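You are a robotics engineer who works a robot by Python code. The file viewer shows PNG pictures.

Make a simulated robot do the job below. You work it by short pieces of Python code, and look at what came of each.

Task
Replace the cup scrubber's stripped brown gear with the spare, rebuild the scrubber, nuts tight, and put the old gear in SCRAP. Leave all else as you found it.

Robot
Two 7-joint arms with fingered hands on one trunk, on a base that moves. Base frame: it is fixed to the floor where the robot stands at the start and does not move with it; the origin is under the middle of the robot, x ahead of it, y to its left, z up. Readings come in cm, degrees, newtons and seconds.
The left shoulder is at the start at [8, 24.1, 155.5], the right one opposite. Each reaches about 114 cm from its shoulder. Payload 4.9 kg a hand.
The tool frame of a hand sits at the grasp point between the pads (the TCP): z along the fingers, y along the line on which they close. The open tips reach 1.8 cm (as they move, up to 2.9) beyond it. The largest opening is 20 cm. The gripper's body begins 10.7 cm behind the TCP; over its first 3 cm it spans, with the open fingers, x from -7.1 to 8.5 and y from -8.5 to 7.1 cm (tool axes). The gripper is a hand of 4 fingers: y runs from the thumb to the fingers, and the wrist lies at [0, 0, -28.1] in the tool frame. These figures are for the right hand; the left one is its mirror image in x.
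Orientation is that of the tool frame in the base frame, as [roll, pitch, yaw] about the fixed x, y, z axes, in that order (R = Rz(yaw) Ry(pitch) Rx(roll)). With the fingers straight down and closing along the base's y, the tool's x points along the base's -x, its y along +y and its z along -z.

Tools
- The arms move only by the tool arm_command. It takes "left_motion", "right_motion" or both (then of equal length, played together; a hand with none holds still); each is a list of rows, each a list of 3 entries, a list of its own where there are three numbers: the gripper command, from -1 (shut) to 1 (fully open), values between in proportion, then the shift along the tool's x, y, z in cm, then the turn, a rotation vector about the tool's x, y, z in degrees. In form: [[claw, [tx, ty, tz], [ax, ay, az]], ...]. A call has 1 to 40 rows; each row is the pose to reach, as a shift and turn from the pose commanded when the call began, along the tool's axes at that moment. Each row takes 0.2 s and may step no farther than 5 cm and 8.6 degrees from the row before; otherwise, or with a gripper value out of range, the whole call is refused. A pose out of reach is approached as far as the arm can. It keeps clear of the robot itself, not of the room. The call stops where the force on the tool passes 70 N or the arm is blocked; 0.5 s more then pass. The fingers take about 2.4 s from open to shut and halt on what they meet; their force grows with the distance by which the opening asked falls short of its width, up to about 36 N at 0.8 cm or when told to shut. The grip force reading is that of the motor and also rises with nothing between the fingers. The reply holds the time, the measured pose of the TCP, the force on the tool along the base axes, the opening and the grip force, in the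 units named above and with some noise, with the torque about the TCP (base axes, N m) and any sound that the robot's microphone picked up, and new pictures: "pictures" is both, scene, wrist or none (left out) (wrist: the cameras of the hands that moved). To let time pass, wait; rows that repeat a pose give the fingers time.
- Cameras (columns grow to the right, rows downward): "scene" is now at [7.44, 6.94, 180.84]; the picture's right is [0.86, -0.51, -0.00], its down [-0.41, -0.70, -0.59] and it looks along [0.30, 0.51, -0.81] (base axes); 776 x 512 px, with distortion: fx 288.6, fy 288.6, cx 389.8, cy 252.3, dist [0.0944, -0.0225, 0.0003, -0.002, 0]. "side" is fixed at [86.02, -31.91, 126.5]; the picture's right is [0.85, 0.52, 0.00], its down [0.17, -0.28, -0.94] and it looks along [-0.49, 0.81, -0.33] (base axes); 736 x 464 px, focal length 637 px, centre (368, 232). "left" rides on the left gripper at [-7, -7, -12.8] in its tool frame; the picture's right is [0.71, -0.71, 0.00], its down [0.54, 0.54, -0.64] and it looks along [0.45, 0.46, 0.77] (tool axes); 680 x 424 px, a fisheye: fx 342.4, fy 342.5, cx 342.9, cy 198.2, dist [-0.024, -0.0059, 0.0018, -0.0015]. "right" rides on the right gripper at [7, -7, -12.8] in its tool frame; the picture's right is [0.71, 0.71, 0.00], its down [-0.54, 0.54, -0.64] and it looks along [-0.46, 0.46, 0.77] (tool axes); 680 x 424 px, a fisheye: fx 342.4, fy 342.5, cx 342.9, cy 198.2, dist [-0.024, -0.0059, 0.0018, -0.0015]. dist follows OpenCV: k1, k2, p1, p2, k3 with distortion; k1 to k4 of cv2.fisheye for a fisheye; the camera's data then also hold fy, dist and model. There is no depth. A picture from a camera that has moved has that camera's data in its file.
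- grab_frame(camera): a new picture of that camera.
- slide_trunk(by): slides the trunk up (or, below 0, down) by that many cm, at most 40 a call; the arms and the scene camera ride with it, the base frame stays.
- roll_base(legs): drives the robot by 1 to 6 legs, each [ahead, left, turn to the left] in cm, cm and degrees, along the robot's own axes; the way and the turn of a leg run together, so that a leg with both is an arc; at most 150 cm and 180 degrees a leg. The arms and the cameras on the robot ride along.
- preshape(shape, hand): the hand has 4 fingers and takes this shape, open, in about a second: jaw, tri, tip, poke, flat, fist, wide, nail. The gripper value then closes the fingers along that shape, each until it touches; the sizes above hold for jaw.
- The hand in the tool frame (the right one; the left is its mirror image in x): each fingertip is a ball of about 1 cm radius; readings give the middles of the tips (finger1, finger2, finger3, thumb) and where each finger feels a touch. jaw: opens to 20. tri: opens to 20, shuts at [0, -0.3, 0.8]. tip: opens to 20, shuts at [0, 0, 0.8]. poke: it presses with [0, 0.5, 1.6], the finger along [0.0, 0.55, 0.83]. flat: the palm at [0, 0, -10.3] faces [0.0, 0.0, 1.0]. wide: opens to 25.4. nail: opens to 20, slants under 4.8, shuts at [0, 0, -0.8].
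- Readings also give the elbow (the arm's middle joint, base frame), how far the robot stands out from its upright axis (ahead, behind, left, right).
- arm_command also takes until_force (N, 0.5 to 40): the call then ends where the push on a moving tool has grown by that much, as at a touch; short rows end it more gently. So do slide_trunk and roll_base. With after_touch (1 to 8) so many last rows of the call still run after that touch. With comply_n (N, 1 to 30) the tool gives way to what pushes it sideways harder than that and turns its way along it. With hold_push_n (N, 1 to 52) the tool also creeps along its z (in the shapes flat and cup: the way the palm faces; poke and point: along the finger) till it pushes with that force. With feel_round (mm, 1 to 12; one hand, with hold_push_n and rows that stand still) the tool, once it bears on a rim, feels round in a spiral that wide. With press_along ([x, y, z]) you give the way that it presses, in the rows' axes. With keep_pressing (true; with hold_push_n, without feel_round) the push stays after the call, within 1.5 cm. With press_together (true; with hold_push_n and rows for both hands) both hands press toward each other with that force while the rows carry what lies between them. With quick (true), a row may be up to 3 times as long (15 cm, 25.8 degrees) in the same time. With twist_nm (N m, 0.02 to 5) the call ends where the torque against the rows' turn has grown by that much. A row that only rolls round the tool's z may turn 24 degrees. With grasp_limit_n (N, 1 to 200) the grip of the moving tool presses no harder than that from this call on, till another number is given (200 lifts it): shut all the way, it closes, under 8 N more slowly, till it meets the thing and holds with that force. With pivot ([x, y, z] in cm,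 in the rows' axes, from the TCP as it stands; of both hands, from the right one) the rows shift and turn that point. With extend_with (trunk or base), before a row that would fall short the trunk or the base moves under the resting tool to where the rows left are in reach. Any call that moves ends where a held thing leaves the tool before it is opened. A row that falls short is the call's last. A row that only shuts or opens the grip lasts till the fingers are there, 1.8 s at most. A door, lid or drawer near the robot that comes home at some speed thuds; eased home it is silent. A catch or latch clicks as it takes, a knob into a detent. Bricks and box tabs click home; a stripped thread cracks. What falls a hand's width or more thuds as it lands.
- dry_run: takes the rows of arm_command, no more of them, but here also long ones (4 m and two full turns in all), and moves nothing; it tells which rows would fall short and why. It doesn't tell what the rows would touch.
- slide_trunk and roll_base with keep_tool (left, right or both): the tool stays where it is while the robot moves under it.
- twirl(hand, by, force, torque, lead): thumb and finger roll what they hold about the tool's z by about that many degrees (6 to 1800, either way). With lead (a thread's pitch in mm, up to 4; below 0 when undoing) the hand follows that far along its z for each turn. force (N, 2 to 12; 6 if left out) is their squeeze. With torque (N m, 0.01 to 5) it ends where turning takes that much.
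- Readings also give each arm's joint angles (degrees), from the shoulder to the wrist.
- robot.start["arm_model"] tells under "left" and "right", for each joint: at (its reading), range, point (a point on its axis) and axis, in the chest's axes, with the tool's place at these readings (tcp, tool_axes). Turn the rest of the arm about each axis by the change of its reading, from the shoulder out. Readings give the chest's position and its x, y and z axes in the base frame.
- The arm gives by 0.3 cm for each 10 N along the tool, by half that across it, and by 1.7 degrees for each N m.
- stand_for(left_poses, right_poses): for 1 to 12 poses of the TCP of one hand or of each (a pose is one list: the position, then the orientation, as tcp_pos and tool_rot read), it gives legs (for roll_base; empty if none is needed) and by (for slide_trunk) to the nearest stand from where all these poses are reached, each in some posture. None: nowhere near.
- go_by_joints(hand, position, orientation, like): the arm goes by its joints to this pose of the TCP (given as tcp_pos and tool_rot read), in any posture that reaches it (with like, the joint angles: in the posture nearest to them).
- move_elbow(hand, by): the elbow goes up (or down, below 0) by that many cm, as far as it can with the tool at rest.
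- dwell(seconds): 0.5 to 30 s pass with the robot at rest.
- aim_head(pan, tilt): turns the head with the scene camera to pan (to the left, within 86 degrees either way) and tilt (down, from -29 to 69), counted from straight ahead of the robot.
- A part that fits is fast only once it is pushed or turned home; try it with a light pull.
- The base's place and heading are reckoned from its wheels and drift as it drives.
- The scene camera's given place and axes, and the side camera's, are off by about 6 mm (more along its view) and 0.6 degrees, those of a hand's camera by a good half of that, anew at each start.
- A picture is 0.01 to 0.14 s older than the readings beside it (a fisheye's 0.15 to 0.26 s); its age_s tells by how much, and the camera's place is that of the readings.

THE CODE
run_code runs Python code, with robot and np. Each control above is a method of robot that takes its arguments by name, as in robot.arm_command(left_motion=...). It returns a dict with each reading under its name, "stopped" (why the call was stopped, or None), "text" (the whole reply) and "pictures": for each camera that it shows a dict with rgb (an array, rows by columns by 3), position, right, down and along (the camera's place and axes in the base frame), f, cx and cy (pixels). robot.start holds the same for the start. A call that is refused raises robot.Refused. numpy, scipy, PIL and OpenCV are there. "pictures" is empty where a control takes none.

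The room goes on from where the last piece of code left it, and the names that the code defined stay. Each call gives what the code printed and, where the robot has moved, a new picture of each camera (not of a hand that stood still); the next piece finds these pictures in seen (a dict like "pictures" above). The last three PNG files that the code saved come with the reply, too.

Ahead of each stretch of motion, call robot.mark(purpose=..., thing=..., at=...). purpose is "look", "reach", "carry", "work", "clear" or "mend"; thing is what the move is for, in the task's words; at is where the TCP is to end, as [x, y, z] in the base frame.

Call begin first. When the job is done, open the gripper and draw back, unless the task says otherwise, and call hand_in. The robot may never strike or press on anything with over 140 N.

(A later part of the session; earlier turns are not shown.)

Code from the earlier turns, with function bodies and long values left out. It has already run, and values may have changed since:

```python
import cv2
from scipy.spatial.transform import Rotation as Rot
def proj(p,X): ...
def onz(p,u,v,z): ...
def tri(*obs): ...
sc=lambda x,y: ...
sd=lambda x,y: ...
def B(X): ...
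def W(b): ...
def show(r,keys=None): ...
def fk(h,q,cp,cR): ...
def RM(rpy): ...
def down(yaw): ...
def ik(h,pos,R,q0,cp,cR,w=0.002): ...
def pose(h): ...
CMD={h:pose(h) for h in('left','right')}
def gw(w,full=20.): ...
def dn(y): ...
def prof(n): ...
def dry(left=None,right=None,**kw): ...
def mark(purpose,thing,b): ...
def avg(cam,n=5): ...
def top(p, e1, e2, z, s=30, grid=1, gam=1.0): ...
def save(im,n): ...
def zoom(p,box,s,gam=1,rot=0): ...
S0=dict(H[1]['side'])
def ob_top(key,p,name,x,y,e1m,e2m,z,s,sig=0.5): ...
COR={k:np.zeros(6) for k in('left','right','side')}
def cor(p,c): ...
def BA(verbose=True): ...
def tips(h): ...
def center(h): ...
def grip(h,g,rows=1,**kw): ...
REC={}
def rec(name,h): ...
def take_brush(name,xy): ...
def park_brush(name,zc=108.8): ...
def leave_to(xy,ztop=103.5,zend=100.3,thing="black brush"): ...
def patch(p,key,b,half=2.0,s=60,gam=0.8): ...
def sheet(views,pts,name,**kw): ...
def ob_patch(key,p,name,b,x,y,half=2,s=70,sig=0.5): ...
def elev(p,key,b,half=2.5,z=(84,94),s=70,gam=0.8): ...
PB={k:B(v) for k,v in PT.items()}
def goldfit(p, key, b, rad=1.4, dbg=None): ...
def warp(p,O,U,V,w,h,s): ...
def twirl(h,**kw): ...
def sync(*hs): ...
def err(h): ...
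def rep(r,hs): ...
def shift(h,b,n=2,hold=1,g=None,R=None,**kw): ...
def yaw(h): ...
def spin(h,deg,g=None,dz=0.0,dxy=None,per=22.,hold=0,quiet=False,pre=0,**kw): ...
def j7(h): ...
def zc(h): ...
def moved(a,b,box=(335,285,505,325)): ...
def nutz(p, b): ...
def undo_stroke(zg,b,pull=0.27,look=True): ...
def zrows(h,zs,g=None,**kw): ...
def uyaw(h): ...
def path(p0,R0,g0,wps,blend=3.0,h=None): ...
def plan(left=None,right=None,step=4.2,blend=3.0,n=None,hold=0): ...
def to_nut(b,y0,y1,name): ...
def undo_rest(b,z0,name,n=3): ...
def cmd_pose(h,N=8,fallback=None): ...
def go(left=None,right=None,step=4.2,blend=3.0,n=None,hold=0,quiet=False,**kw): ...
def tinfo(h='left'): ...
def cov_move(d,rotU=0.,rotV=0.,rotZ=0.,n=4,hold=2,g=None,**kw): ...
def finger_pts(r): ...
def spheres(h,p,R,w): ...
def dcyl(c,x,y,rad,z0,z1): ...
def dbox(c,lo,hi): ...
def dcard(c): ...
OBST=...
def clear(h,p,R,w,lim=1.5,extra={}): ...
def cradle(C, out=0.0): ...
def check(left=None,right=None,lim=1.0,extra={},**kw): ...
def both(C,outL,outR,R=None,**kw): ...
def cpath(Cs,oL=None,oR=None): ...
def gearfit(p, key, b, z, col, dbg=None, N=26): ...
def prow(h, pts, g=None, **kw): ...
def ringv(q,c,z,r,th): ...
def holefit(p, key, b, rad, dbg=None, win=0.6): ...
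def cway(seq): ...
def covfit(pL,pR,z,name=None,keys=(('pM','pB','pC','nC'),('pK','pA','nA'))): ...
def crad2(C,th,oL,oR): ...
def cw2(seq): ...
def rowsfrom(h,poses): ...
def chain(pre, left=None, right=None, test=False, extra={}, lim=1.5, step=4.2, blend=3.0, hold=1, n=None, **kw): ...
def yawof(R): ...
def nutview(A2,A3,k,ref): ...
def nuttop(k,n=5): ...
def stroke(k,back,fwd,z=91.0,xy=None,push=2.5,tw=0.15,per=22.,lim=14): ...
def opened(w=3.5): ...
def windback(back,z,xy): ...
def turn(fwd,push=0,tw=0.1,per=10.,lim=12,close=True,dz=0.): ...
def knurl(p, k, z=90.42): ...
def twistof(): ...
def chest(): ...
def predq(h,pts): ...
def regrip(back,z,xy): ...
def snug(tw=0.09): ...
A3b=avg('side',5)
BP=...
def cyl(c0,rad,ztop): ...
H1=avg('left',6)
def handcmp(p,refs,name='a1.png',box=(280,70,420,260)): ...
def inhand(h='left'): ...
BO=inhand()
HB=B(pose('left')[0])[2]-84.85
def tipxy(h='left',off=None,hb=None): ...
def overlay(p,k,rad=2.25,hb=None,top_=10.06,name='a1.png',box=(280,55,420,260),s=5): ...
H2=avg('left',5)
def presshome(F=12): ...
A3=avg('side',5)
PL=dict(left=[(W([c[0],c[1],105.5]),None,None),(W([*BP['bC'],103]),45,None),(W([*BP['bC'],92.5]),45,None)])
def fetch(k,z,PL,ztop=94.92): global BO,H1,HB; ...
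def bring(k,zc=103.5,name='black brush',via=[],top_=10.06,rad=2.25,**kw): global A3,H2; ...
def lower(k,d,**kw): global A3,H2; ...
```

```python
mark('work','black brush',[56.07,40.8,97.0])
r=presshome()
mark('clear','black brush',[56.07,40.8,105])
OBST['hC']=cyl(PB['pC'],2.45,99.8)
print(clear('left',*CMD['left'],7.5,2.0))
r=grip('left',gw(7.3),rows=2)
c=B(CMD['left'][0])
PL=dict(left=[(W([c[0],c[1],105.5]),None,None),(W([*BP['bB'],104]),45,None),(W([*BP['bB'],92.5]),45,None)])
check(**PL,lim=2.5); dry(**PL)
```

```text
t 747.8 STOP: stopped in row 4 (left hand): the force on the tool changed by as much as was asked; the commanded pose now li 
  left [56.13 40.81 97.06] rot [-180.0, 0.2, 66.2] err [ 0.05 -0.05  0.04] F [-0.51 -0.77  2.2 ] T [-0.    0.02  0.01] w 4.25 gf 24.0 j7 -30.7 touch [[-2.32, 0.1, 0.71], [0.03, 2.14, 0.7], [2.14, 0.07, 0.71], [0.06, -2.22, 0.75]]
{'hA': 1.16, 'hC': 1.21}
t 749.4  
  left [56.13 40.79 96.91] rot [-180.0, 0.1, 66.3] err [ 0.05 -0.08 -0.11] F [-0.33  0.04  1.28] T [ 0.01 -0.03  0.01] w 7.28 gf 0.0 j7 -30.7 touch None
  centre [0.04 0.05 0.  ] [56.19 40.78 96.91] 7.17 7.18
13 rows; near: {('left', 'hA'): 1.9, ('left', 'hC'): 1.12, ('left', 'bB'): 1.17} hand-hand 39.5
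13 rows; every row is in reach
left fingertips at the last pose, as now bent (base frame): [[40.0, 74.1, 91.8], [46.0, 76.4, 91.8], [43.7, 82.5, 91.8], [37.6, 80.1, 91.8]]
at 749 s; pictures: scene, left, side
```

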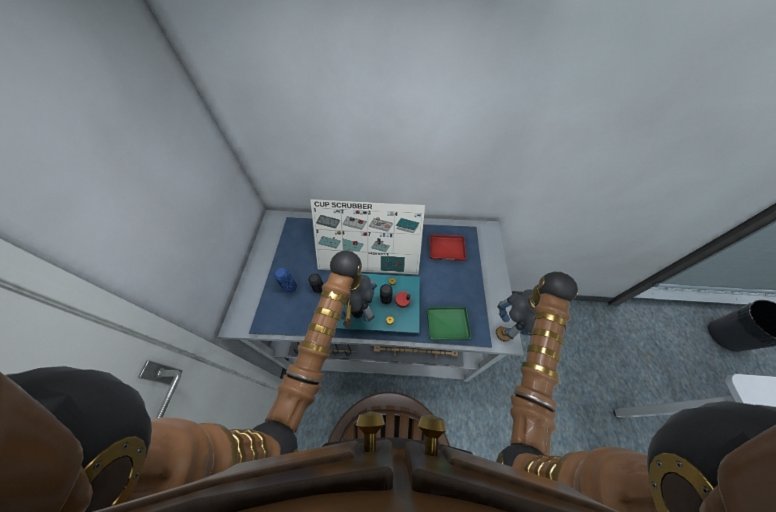

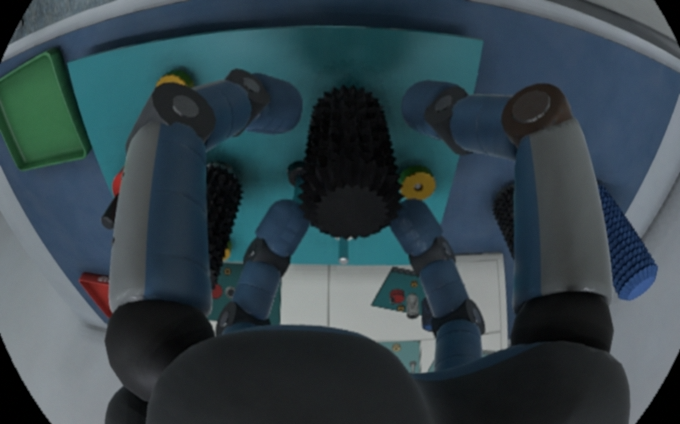

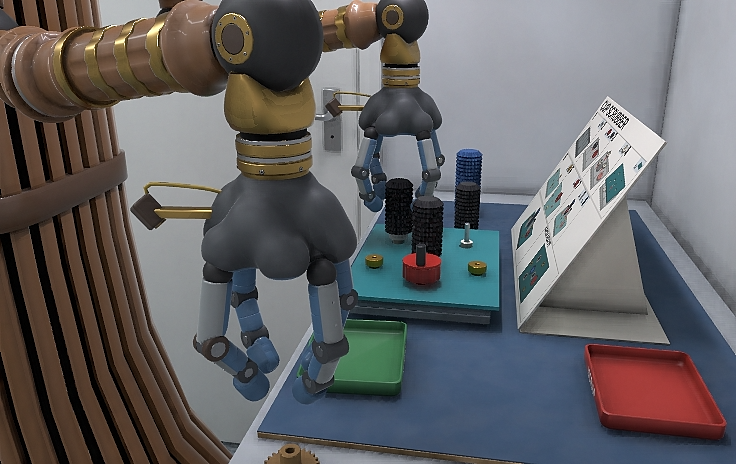

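```python
fetch('bB',92.5,PL)
```

```text
t 752.5  
  left [67.3  57.71 92.69] rot [-179.9, -0.1, 66.2] err [-0.06 -0.03  0.19] F [-0.03 -1.17 -0.9 ] T [ 0.01 -0.03 -0.01] w 7.24 gf 0.0 j7 -51.9 touch None
[-0.06 -0.03]
t 754.2  
  left [67.33 57.71 92.7 ] rot [180.0, -0.2, 66.2] err [-0.03 -0.03  0.2 ] F [-0.13  0.23 -0.03] T [-0.02  0.02  0.  ] w 3.81 gf 24.0 j7 -51.9 touch [[-2.22, 0.02, 0.73], [0.04, 2.44, 0.78], [2.3, -0.07, 0.87], [0.03, -2.01, 0.74]]
  centre [0.   0.21 0.  ] [67.48 57.57 92.7 ] 3.82 3.83
  tips [[-2.91, -0.05, 0.69], [0.0, 3.12, 0.87], [2.91, 0.11, 0.78], [0.09, -2.71, 0.77]]
  touch world [[65.78, 56.13, 91.96], [69.09, 56.02, 91.92], [68.92, 59.39, 91.84], [65.94, 59.16, 91.96]]
[0.02 0.21 0.  ] 7.8500000000000085
at 754 s; pictures: scene, left, side, a2.png, a1.png
```

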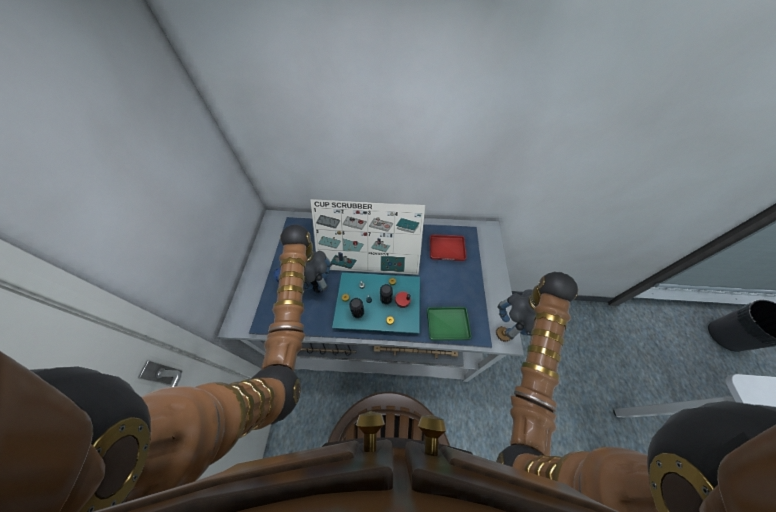

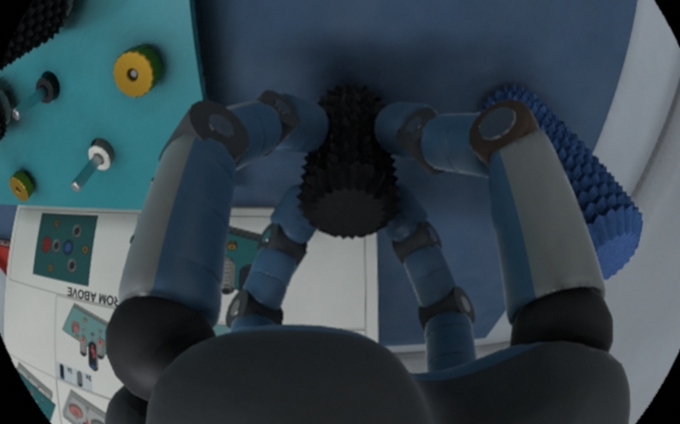

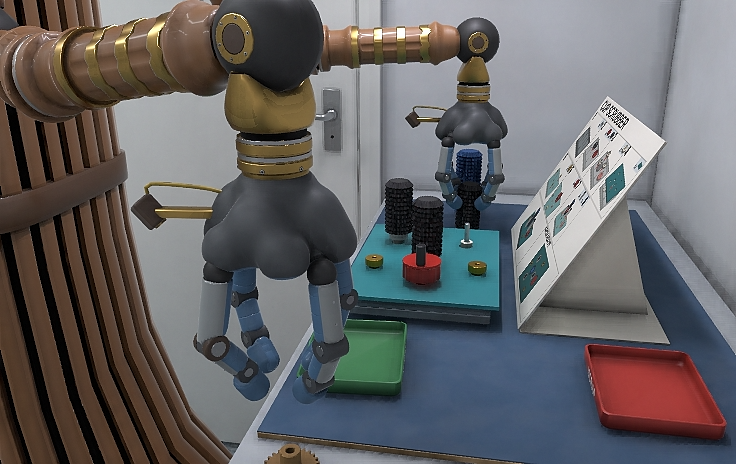

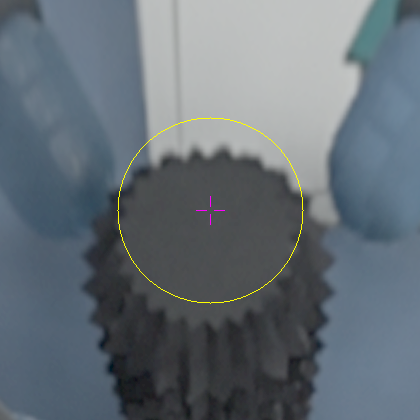

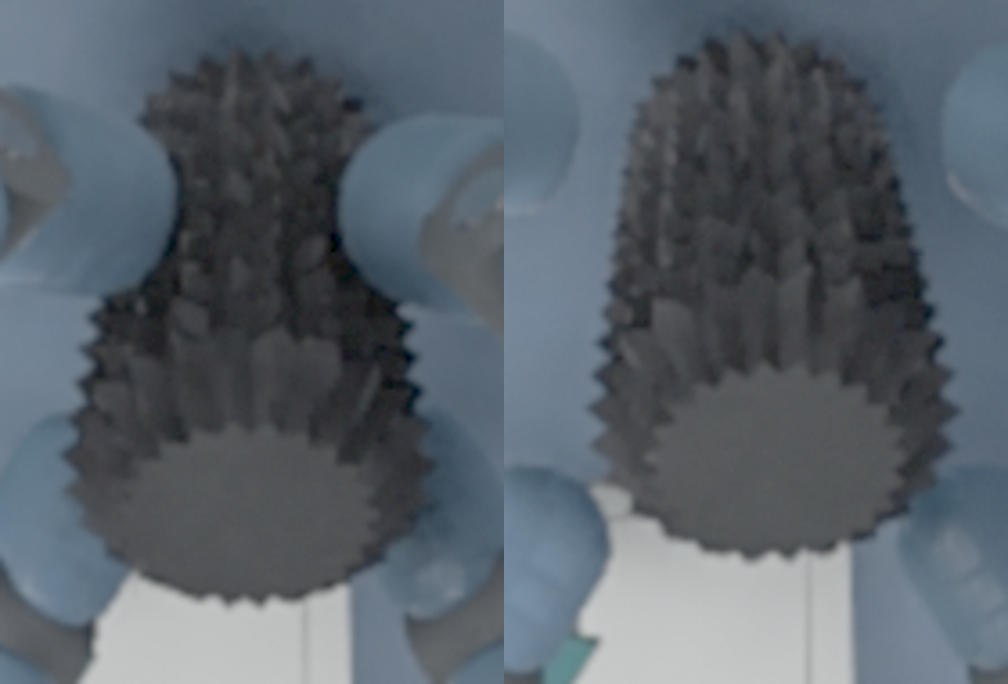

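```python
def overlay2(p,o,tl,k=None,rad=2.25,top_=10.06,rtop=1.53,box=(280,55,420,260),s=5):
    # o: axis point at tool z=0.8; tl: axis slope (dx/dz,dy/dz) in the tool frame
    q=cor(p,COR['left']); im=np.ascontiguousarray(zoom(p,box,s,0.45)); pp,R=pose('left'); th=np.linspace(0,2*np.pi,60)
    ax=np.array([tl[0],tl[1],1.]); ax/=np.linalg.norm(ax); u=np.cross([0,1,0],ax); u/=np.linalg.norm(u); v=np.cross(ax,u)
    def draw(X,col):
        uv=(proj(q,X)-np.array(box[:2])+0.5)*s; cv2.polylines(im,[np.round(uv*8).astype(np.int32)],True,col,1,cv2.LINE_AA,3)
    if k:
        for z,r_ in((88.75,1.0),(89.5,1.0)): draw([W([PB[k][0]+r_*np.cos(a),PB[k][1]+r_*np.sin(a),z]) for a in th],(255,0,255))
    for z,r_ in((HB-1.4,rad),(HB-top_,rtop),(HB-top_+0.85,rad)): draw([pp+R@(np.array([o[0],o[1],0.8])+ax*(z-0.8)+r_*(np.cos(a)*u+np.sin(a)*v)) for a in th],(255,255,0))
    return im
H1=avg('left',8); A3=avg('side',6)
save(np.hstack([overlay2(H1,BO,(0,0)),overlay2(H1,(0.0,0.12),(0.0,-0.05))]),'a1.png')
save(np.hstack([elev(A3,'side',BP['bB'],half=4,z=(84,98),s=60,gam=0.5),elev(A3b,'side',BP['bB'],half=4,z=(84,98),s=60,gam=0.5)]),'a2.png')
```

```text
at 754 s; pictures: a1.png, a2.png
```

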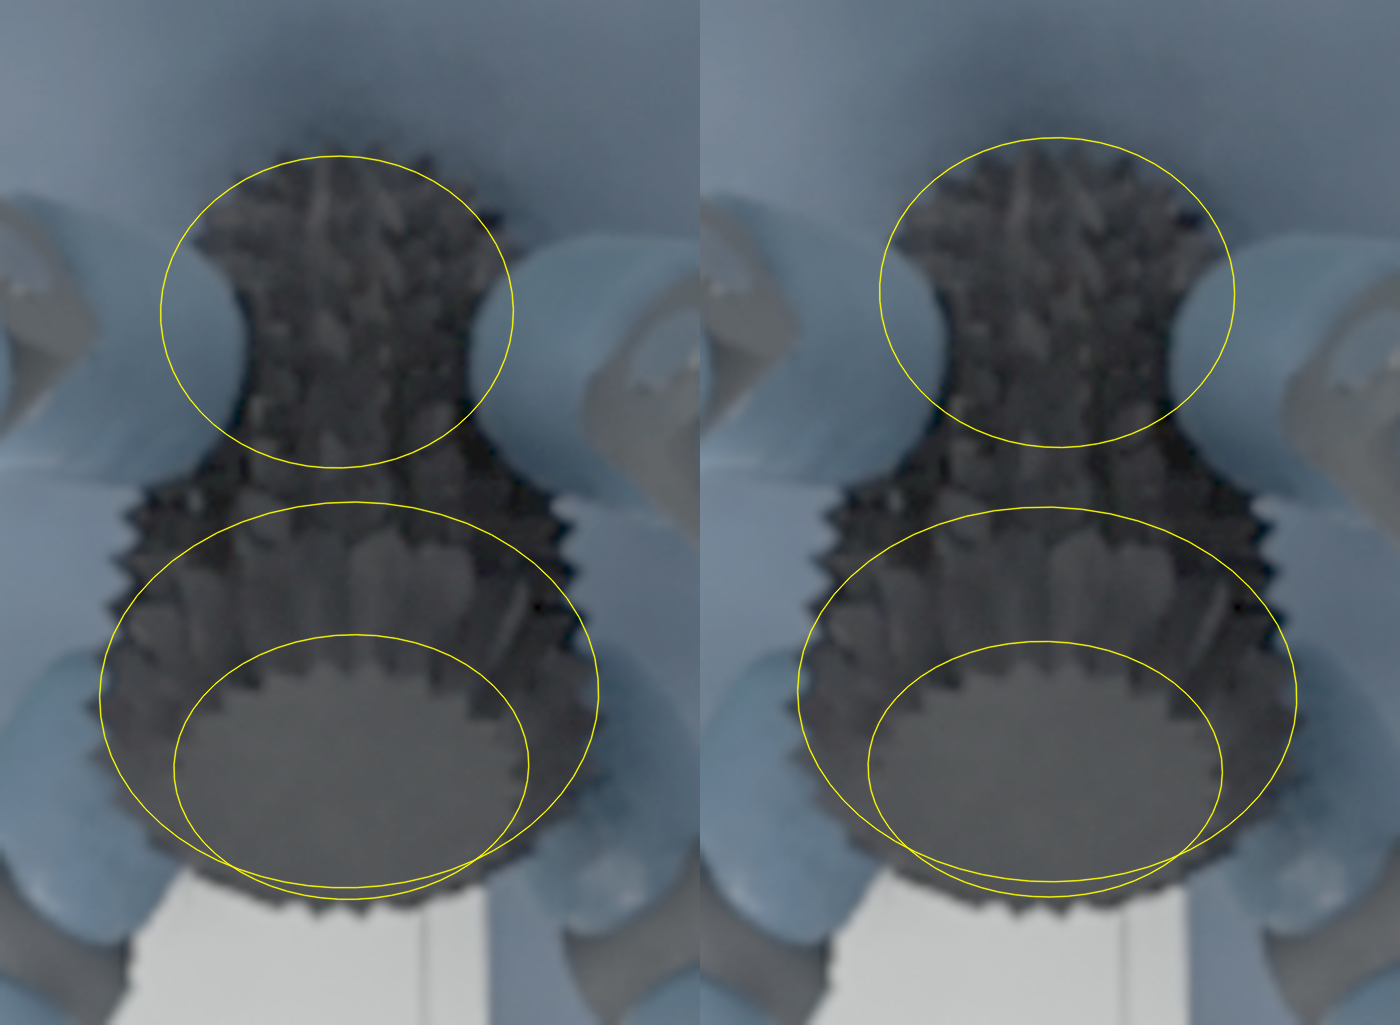

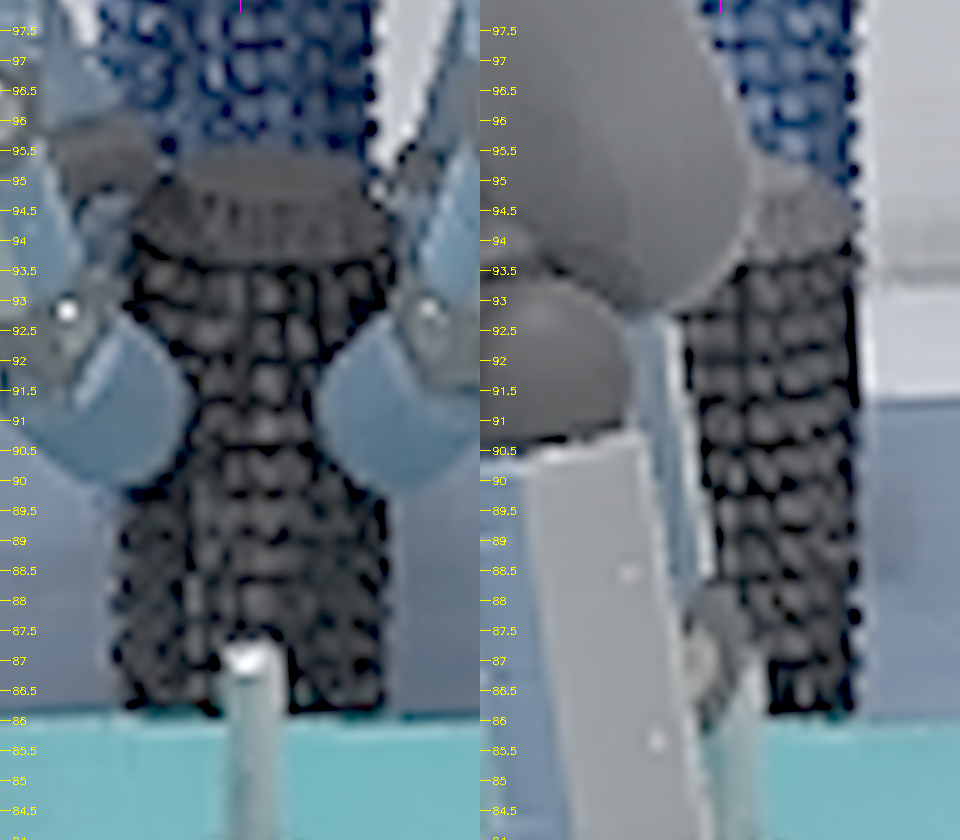

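```python
BO=np.array([0.03,0.18,0]); TL=np.array([0,-0.047])
def botxy():
    p,R=pose('left'); return B(p+R@np.array([BO[0]+TL[0]*(HB-0.8),BO[1]+TL[1]*(HB-0.8),HB]))
def Rtilt(): return dn(45)@Rot.from_rotvec([TL[1],-TL[0],0]).as_matrix()
Rt=Rtilt(); print(Rt@np.array([*TL,1]))
k='pB'; t=np.array(PB[k][:2])-B(Rt@np.array([BO[0]+TL[0]*(HB-0.8),BO[1]+TL[1]*(HB-0.8),HB]))[:2]; c=B(CMD['left'][0]); print(t)
mark('carry','black brush',[*t,89.5+HB])
PL=dict(left=[(W([c[0],c[1],102.5]),None,None),(W([*t,103.5]),Rt,None),(W([*t,92.8+HB+0.4]),Rt,None)])
check(**PL,lim=2.5,step=3.4,blend=2.0); d=dry(**PL,step=3.4,blend=2.0)
assert 'every row is in reach' in d['text']
r=go(**PL,step=3.4,blend=2.0,hold=2)
print('bottom',botxy(),'pin',PB[k],inhand())
A3=avg('side',6); H2=avg('left',6)
save(elev(A3,'side',PB[k],half=4,z=(88,105),s=60,gam=0.6),'a2.png'); save(overlay2(H2,BO,TL,k),'a1.png')
```

```text
[ 3.16819463e-05 -1.39074021e-05 -1.00110389e+00]
[67.38 40.7 ]
12 rows; near: {} hand-hand 41.7
12 rows; every row is in reach
left fingertips at the last pose, as now bent (base frame): [[46.9, 59.7, 100.3], [50.9, 61.1, 100.4], [49.3, 65.0, 100.3], [45.6, 63.4, 100.1]]
t 757.1  
  left [ 67.3   40.46 101.03] rot [177.4, -0.2, 66.5] err [-0.08 -0.24 -0.02] F [ 0.32 -0.16 -0.74] T [ 0.02 -0.03  0.  ] w 3.82 gf 24.1 j7 -31.9 touch [[-2.2, 0.01, 0.79], [0.01, 2.47, 0.82], [2.25, -0.02, 0.73], [-0.03, -2.01, 0.75]]
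bottom [67.49 40.35 93.18] pin [67.56 40.57 92.77] [0.045  0.2175 0.    ]
at 757 s; pictures: scene, left, side, a2.png, a1.png
```

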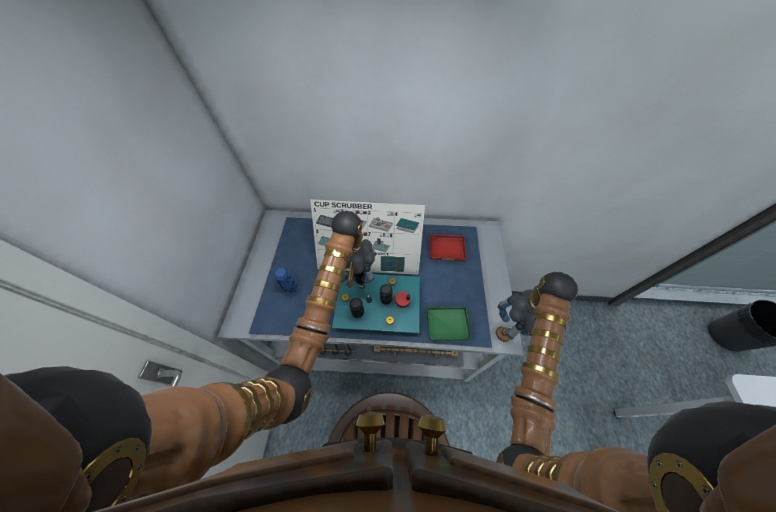

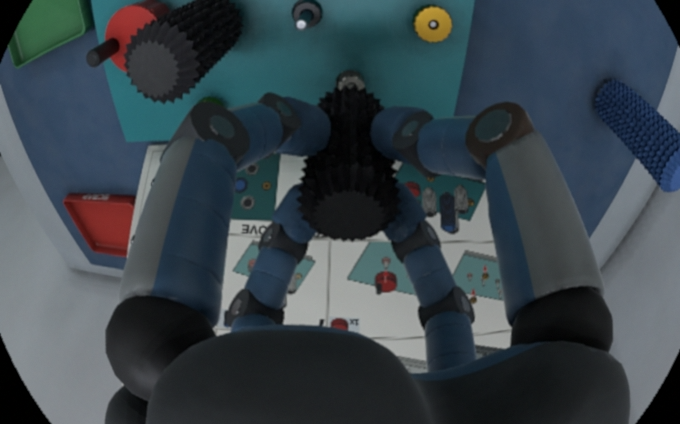

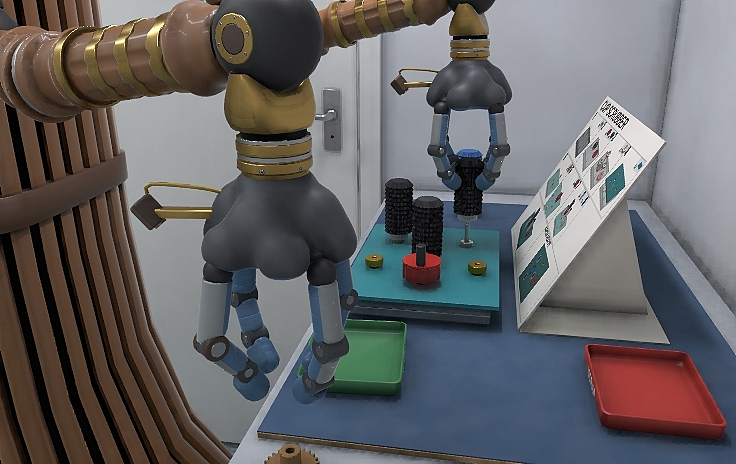

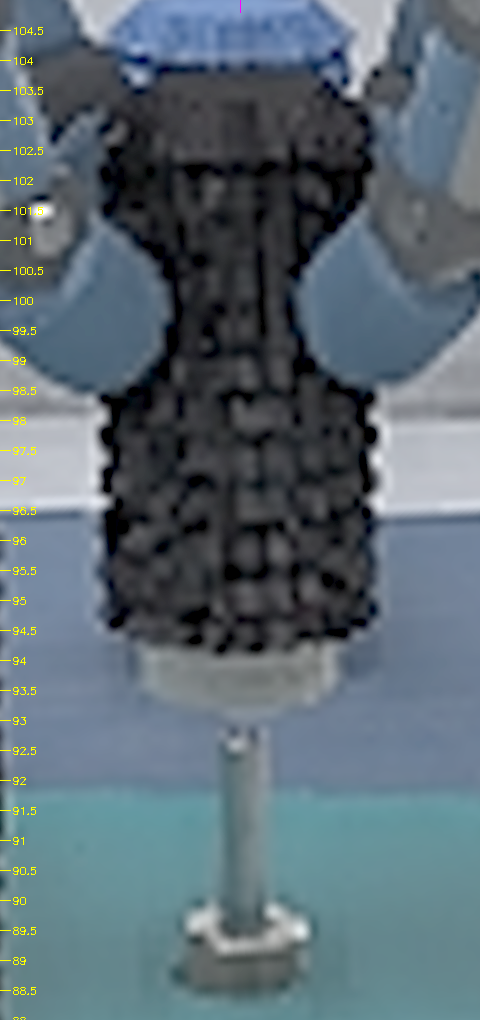

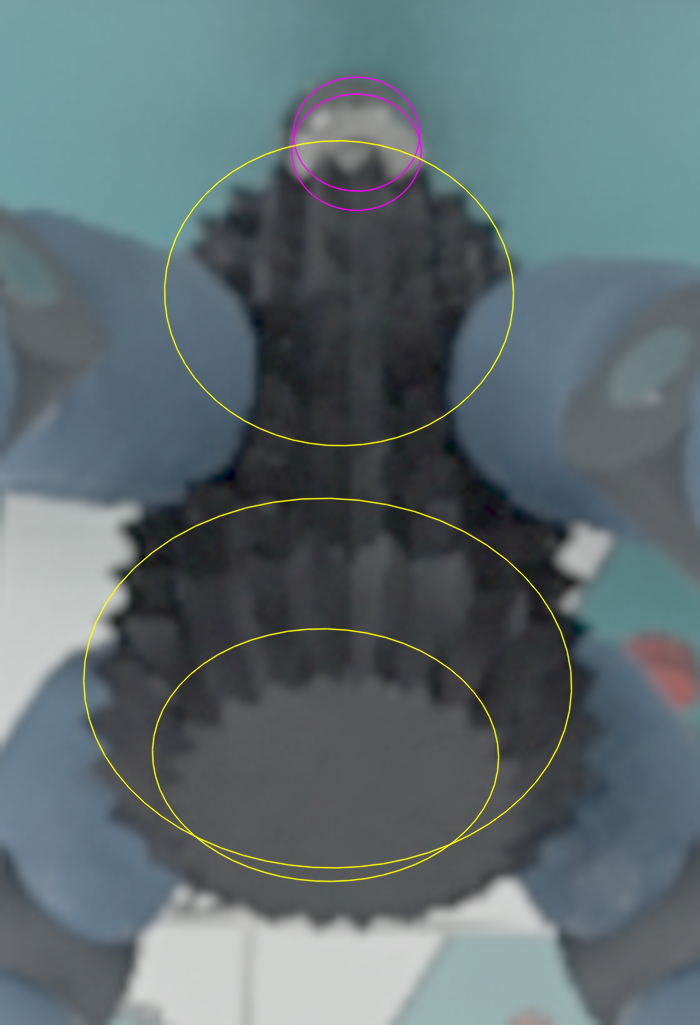

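```python
tipxy=lambda:botxy()
r=lower('pB',(0.03,0.02))
```

```text
t 760.7 STOP: stopped in row 15 (left hand): the force on the tool changed by as much as was asked; the commanded pose now l 
  left [67.37 40.62 97.19] rot [177.7, -0.2, 66.5] err [-0.08 -0.08  0.04] F [-1.46  1.75 -0.4 ] T [0.07 0.04 0.05] w 3.82 gf 24.1 j7 -32.0 touch [[-2.18, 0.02, 0.83], [-0.05, 2.4, 0.79], [2.2, 0.15, 0.77], [0.05, -1.96, 0.74]]
bottom [67.52 40.55 89.34] [0.02 0.17 0.  ]
at 761 s; pictures: scene, left, side, a2.png
```

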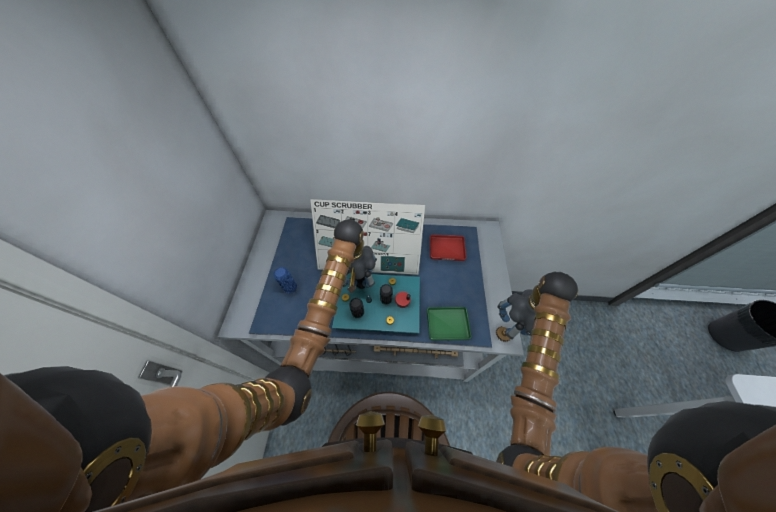

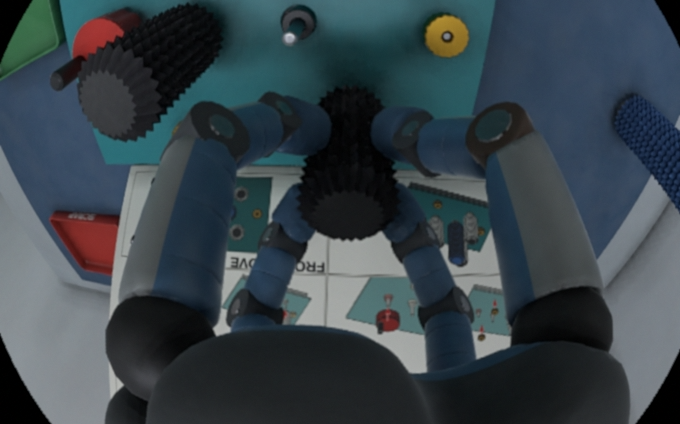

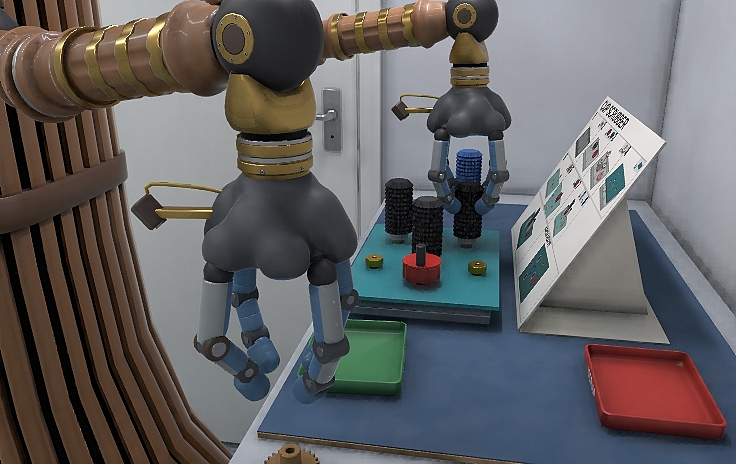

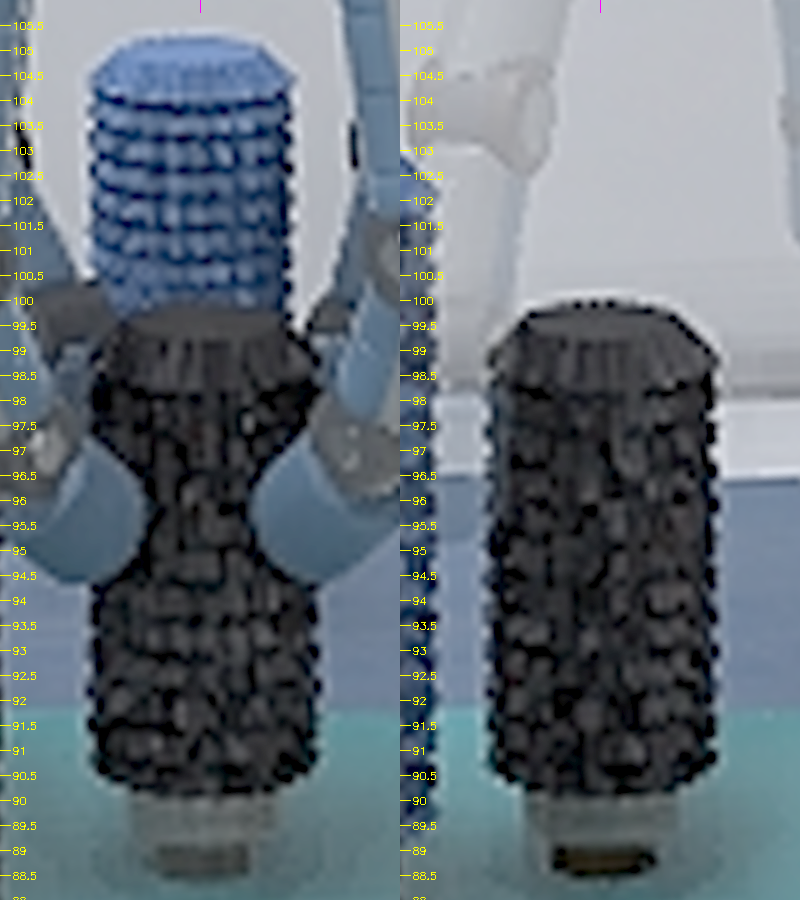

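```python
mark('work','black brush',[67.37,40.62,97.1])
r=presshome()
mark('clear','black brush',[67.4,40.6,105])
OBST['hB']=cyl(PB['pB'],2.45,99.8)
print(clear('left',*CMD['left'],7.3,2.0))
r=grip('left',gw(7.3),rows=2)
A3=avg('side',6); save(elev(A3,'side',BP['blue'],half=4,z=(92,101),s=70,gam=0.8),'a2.png')
c=B(CMD['left'][0])
PL=dict(left=[(W([c[0],c[1],105.5]),dn(45),None),(W([*BP['blue'],106]),dn(45),gw(7.8)),(W([*BP['blue'],97.2]),dn(45),None)])
check(**PL,lim=2.5); dry(**PL)
for z in (108,111,113.5): print(z,predq('left',[([67,69,z],45)]),predq('left',[([61.75,37.3,z],45)]))
```

```text
t 762.2 STOP: stopped in row 5 (left hand): the force on the tool changed by as much as was asked; the commanded pose now li 
  left [67.42 40.65 97.02] rot [177.5, -0.2, 66.5] err [-0.02 -0.06  0.1 ] F [-0.94 -1.03  2.6 ] T [0.02 0.05 0.03] w 3.82 gf 23.9 j7 -32.3 touch [[-2.16, 0.01, 0.75], [0.02, 2.41, 0.83], [2.18, 0.1, 0.66], [-0.02, -1.94, 0.79]]
{'hA': 1.06, 'hB': 1.02}
t 763.8  
  left [67.48 40.73 96.97] rot [177.4, -0.3, 66.5] err [0.05 0.02 0.05] F [-0.52 -0.3   1.42] T [0.   0.01 0.  ] w 7.33 gf 0.1 j7 -32.3 touch None
  centre [-0.01 -0.06  0.  ] [67.43 40.76 96.97] 7.14 7.2
15 rows; near: {('left', 'hA'): 1.71, ('left', 'hB'): 1.02, ('left', 'blue'): 1.23} hand-hand 40.3
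15 rows; every row is in reach
left fingertips at the last pose, as now bent (base frame): [[35.6, 84.4, 96.4], [41.6, 86.8, 96.4], [39.3, 92.8, 96.4], [33.2, 90.5, 96.4]]
108 (array([  16.,   12.,    5.,  100.,   -1., -112.,  -65.]), np.float64(0.0)) (array([  -9.,    5.,   -9.,  109.,    1., -114.,  -27.]), np.float64(0.0))
111 (array([ -12.,   16.,   39.,  102.,  -11., -115.,  -74.]), np.float64(0.01)) (array([  47.,   18.,  -76.,  112.,   20., -115.,   -8.]), np.float64(0.0))
113.5 (array([ -28.,   25.,   61.,  104.,  -24., -115.,  -86.]), np.float64(0.0)) (array([  48.,   26.,  -81.,  114.,   29., -115.,    1.]), np.float64(0.0))
at 764 s; pictures: scene, left, side, a2.png
```

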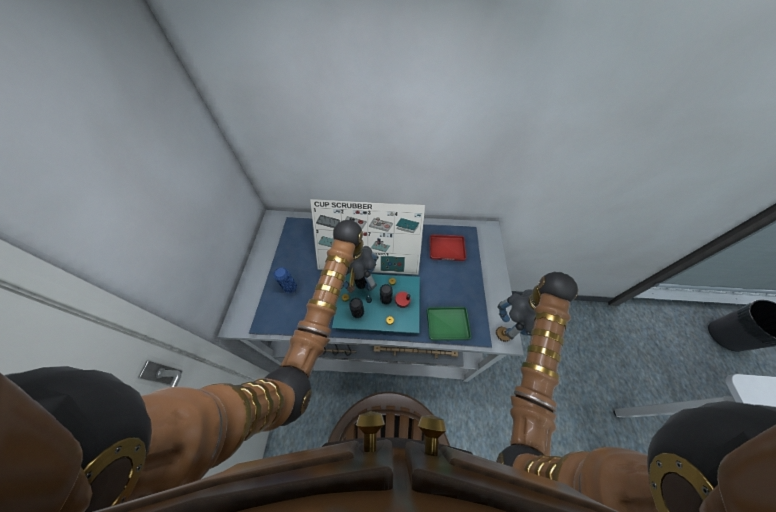

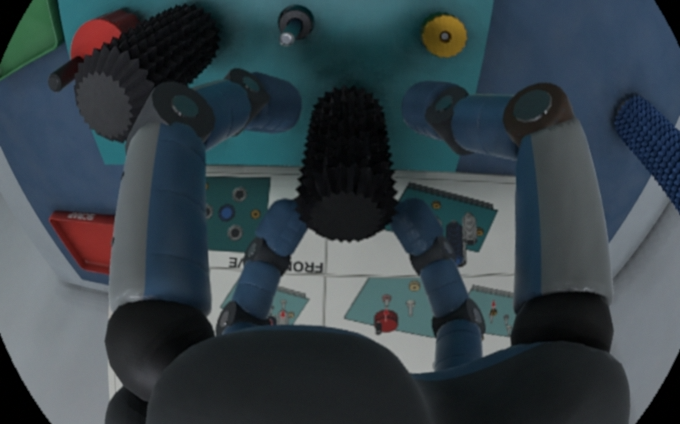

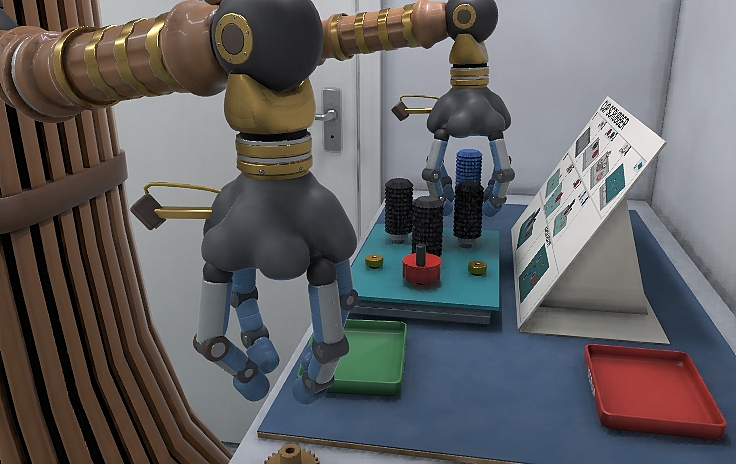

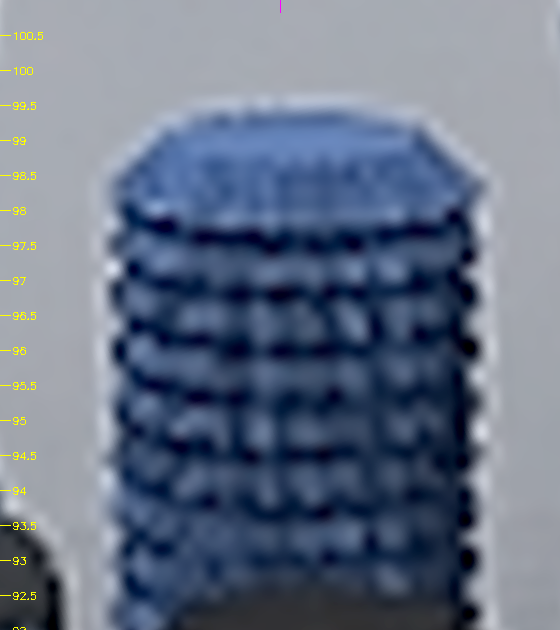

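```python
mark('reach','blue brush',[*BP['blue'],97.2])
r=go(**PL,hold=1,step=3.9)
A1=avg('left',5); im=patch(A1,'left',[*BP['blue'],98.95],half=3.5,s=60,gam=0.6); cv2.circle(im,(210,210),int(60*1.75),(255,255,0),1); save(im,'a2.png')
m=B(pose('left')[0]); print(m[:2]-BP['blue'])
handcmp(A1,[REC['blue_park']['pic']])
```

```text
t 767.3  
  left [67.19 68.71 97.07] rot [179.9, 0.0, 66.4] err [ 0.14 -0.26 -0.13] F [-0.63  0.03  0.5 ] T [ 0.01 -0.04  0.01] w 7.79 gf 0.2 j7 -64.4 touch None
[ 0.14 -0.26]
at 767 s; pictures: scene, left, side, a2.png, a1.png
```

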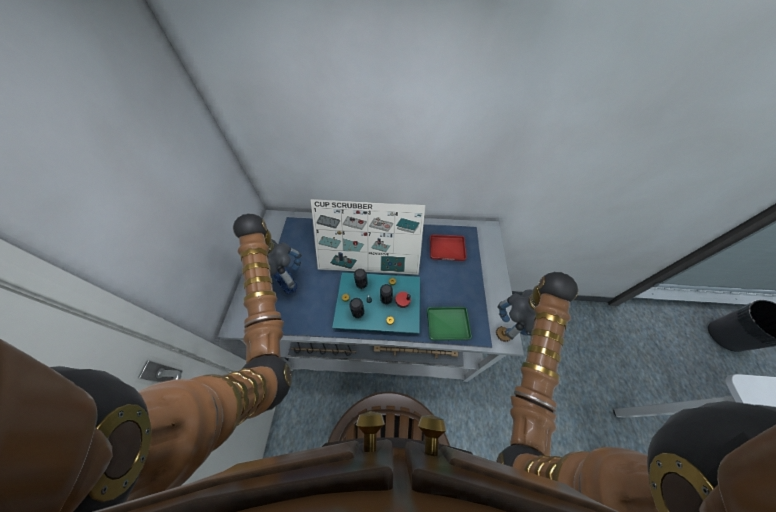

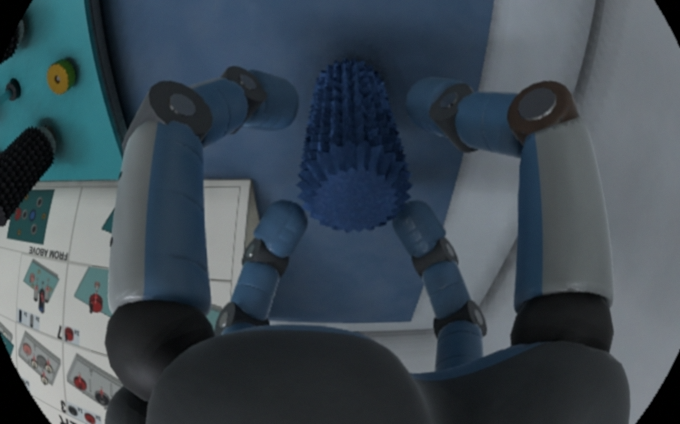

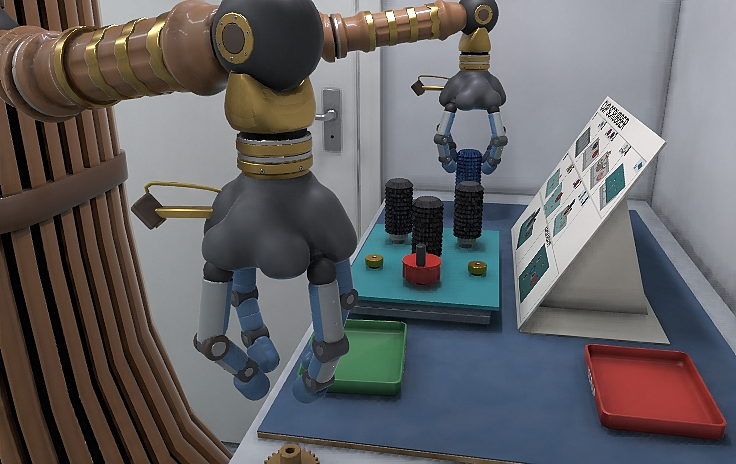

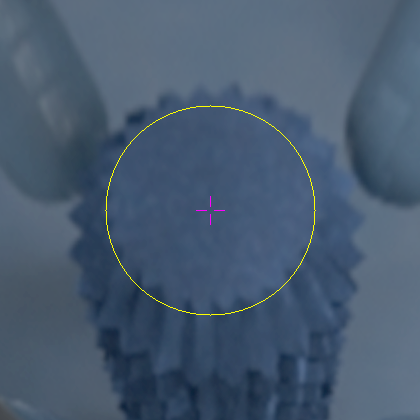

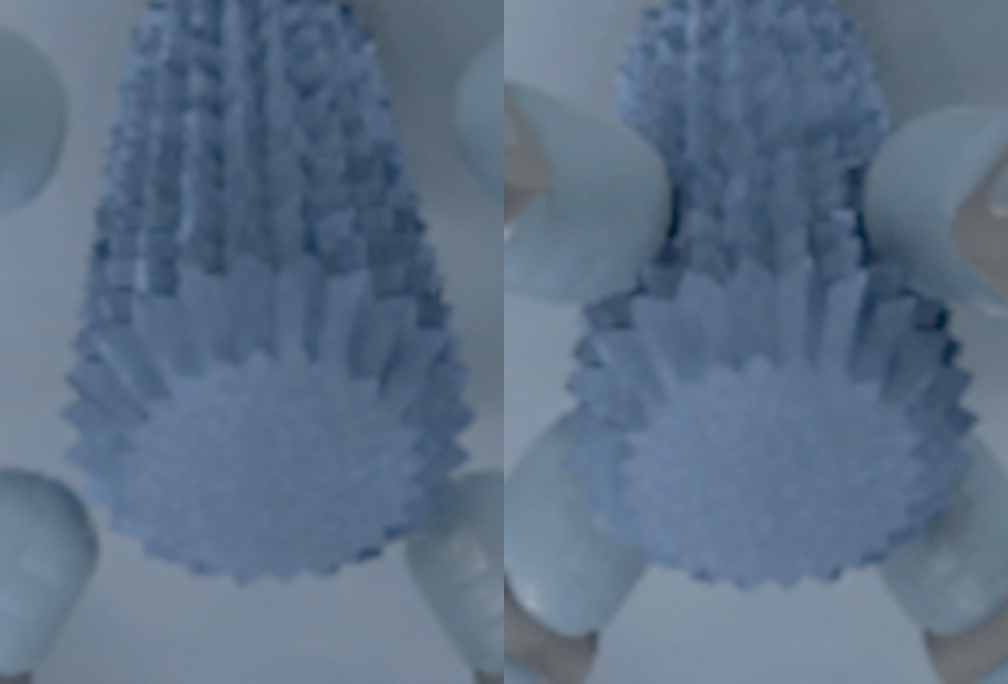

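```python
r=grip('left',-1,rows=2,grasp_limit_n=24); tinfo('left')
BO=inhand(); TL=np.array([0.,0.]); HB=B(pose('left')[0])[2]-84.85; print(BO,HB)
H1=avg('left',6); save(np.hstack([zoom(q,(280,45,420,250),3.6,0.5) for q in (H1,A1,REC['blue_home']['pic'])]),'a1.png'); del OBST['blue']
t=np.array(PB['pM'][:2])-B(dn(45)@BO)[:2]; c=B(CMD['left'][0]); zc=92.8+HB+1.5
PL=dict(left=[(W([c[0],c[1],zc-1]),None,None),(W([t[0]+0.1,50,zc]),None,None),(W([t[0]+0.07,t[1]+2.5,zc]),None,None),(W([*t,zc-0.3]),None,None),(W([*t,92.8+HB+0.4]),45,None)])
check(**PL,lim=2.5,step=2.8,blend=2.5); d=dry(**PL,step=2.8,blend=2.5)
```

```text
t 769.4  
  left [67.2  68.68 97.04] rot [179.9, 0.0, 66.4] err [ 0.15 -0.29 -0.16] F [-0.02  0.14  0.1 ] T [-0.03 -0.04  0.02] w 4.68 gf 24.0 j7 -64.4 touch [[-2.52, 0.01, 0.7], [-0.03, 2.38, 0.78], [2.59, 0.03, 0.72], [-0.06, -2.66, 0.79]]
  centre [ 0.05 -0.09  0.  ] [67.18 68.78 97.04] 4.39 4.23
  tips [[-3.14, 0.05, 0.66], [0.02, 3.03, 0.83], [3.25, 0.01, 0.71], [-0.02, -3.2, 0.81]]
  touch world [[65.43, 66.89, 96.34], [68.86, 66.98, 96.26], [69.05, 70.49, 96.32], [65.27, 70.52, 96.25]]
[ 0.045  -0.1125  0.    ] 12.190000000000012
19 rows; near: {} hand-hand 37.3
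19 rows; every row is in reach
left fingertips at the last pose, as now bent (base frame): [[42.8, 54.3, 104.7], [46.8, 55.9, 104.6], [45.4, 60.1, 104.7], [41.0, 58.5, 104.6]]
at 769 s; pictures: scene, left, side, a1.png
```

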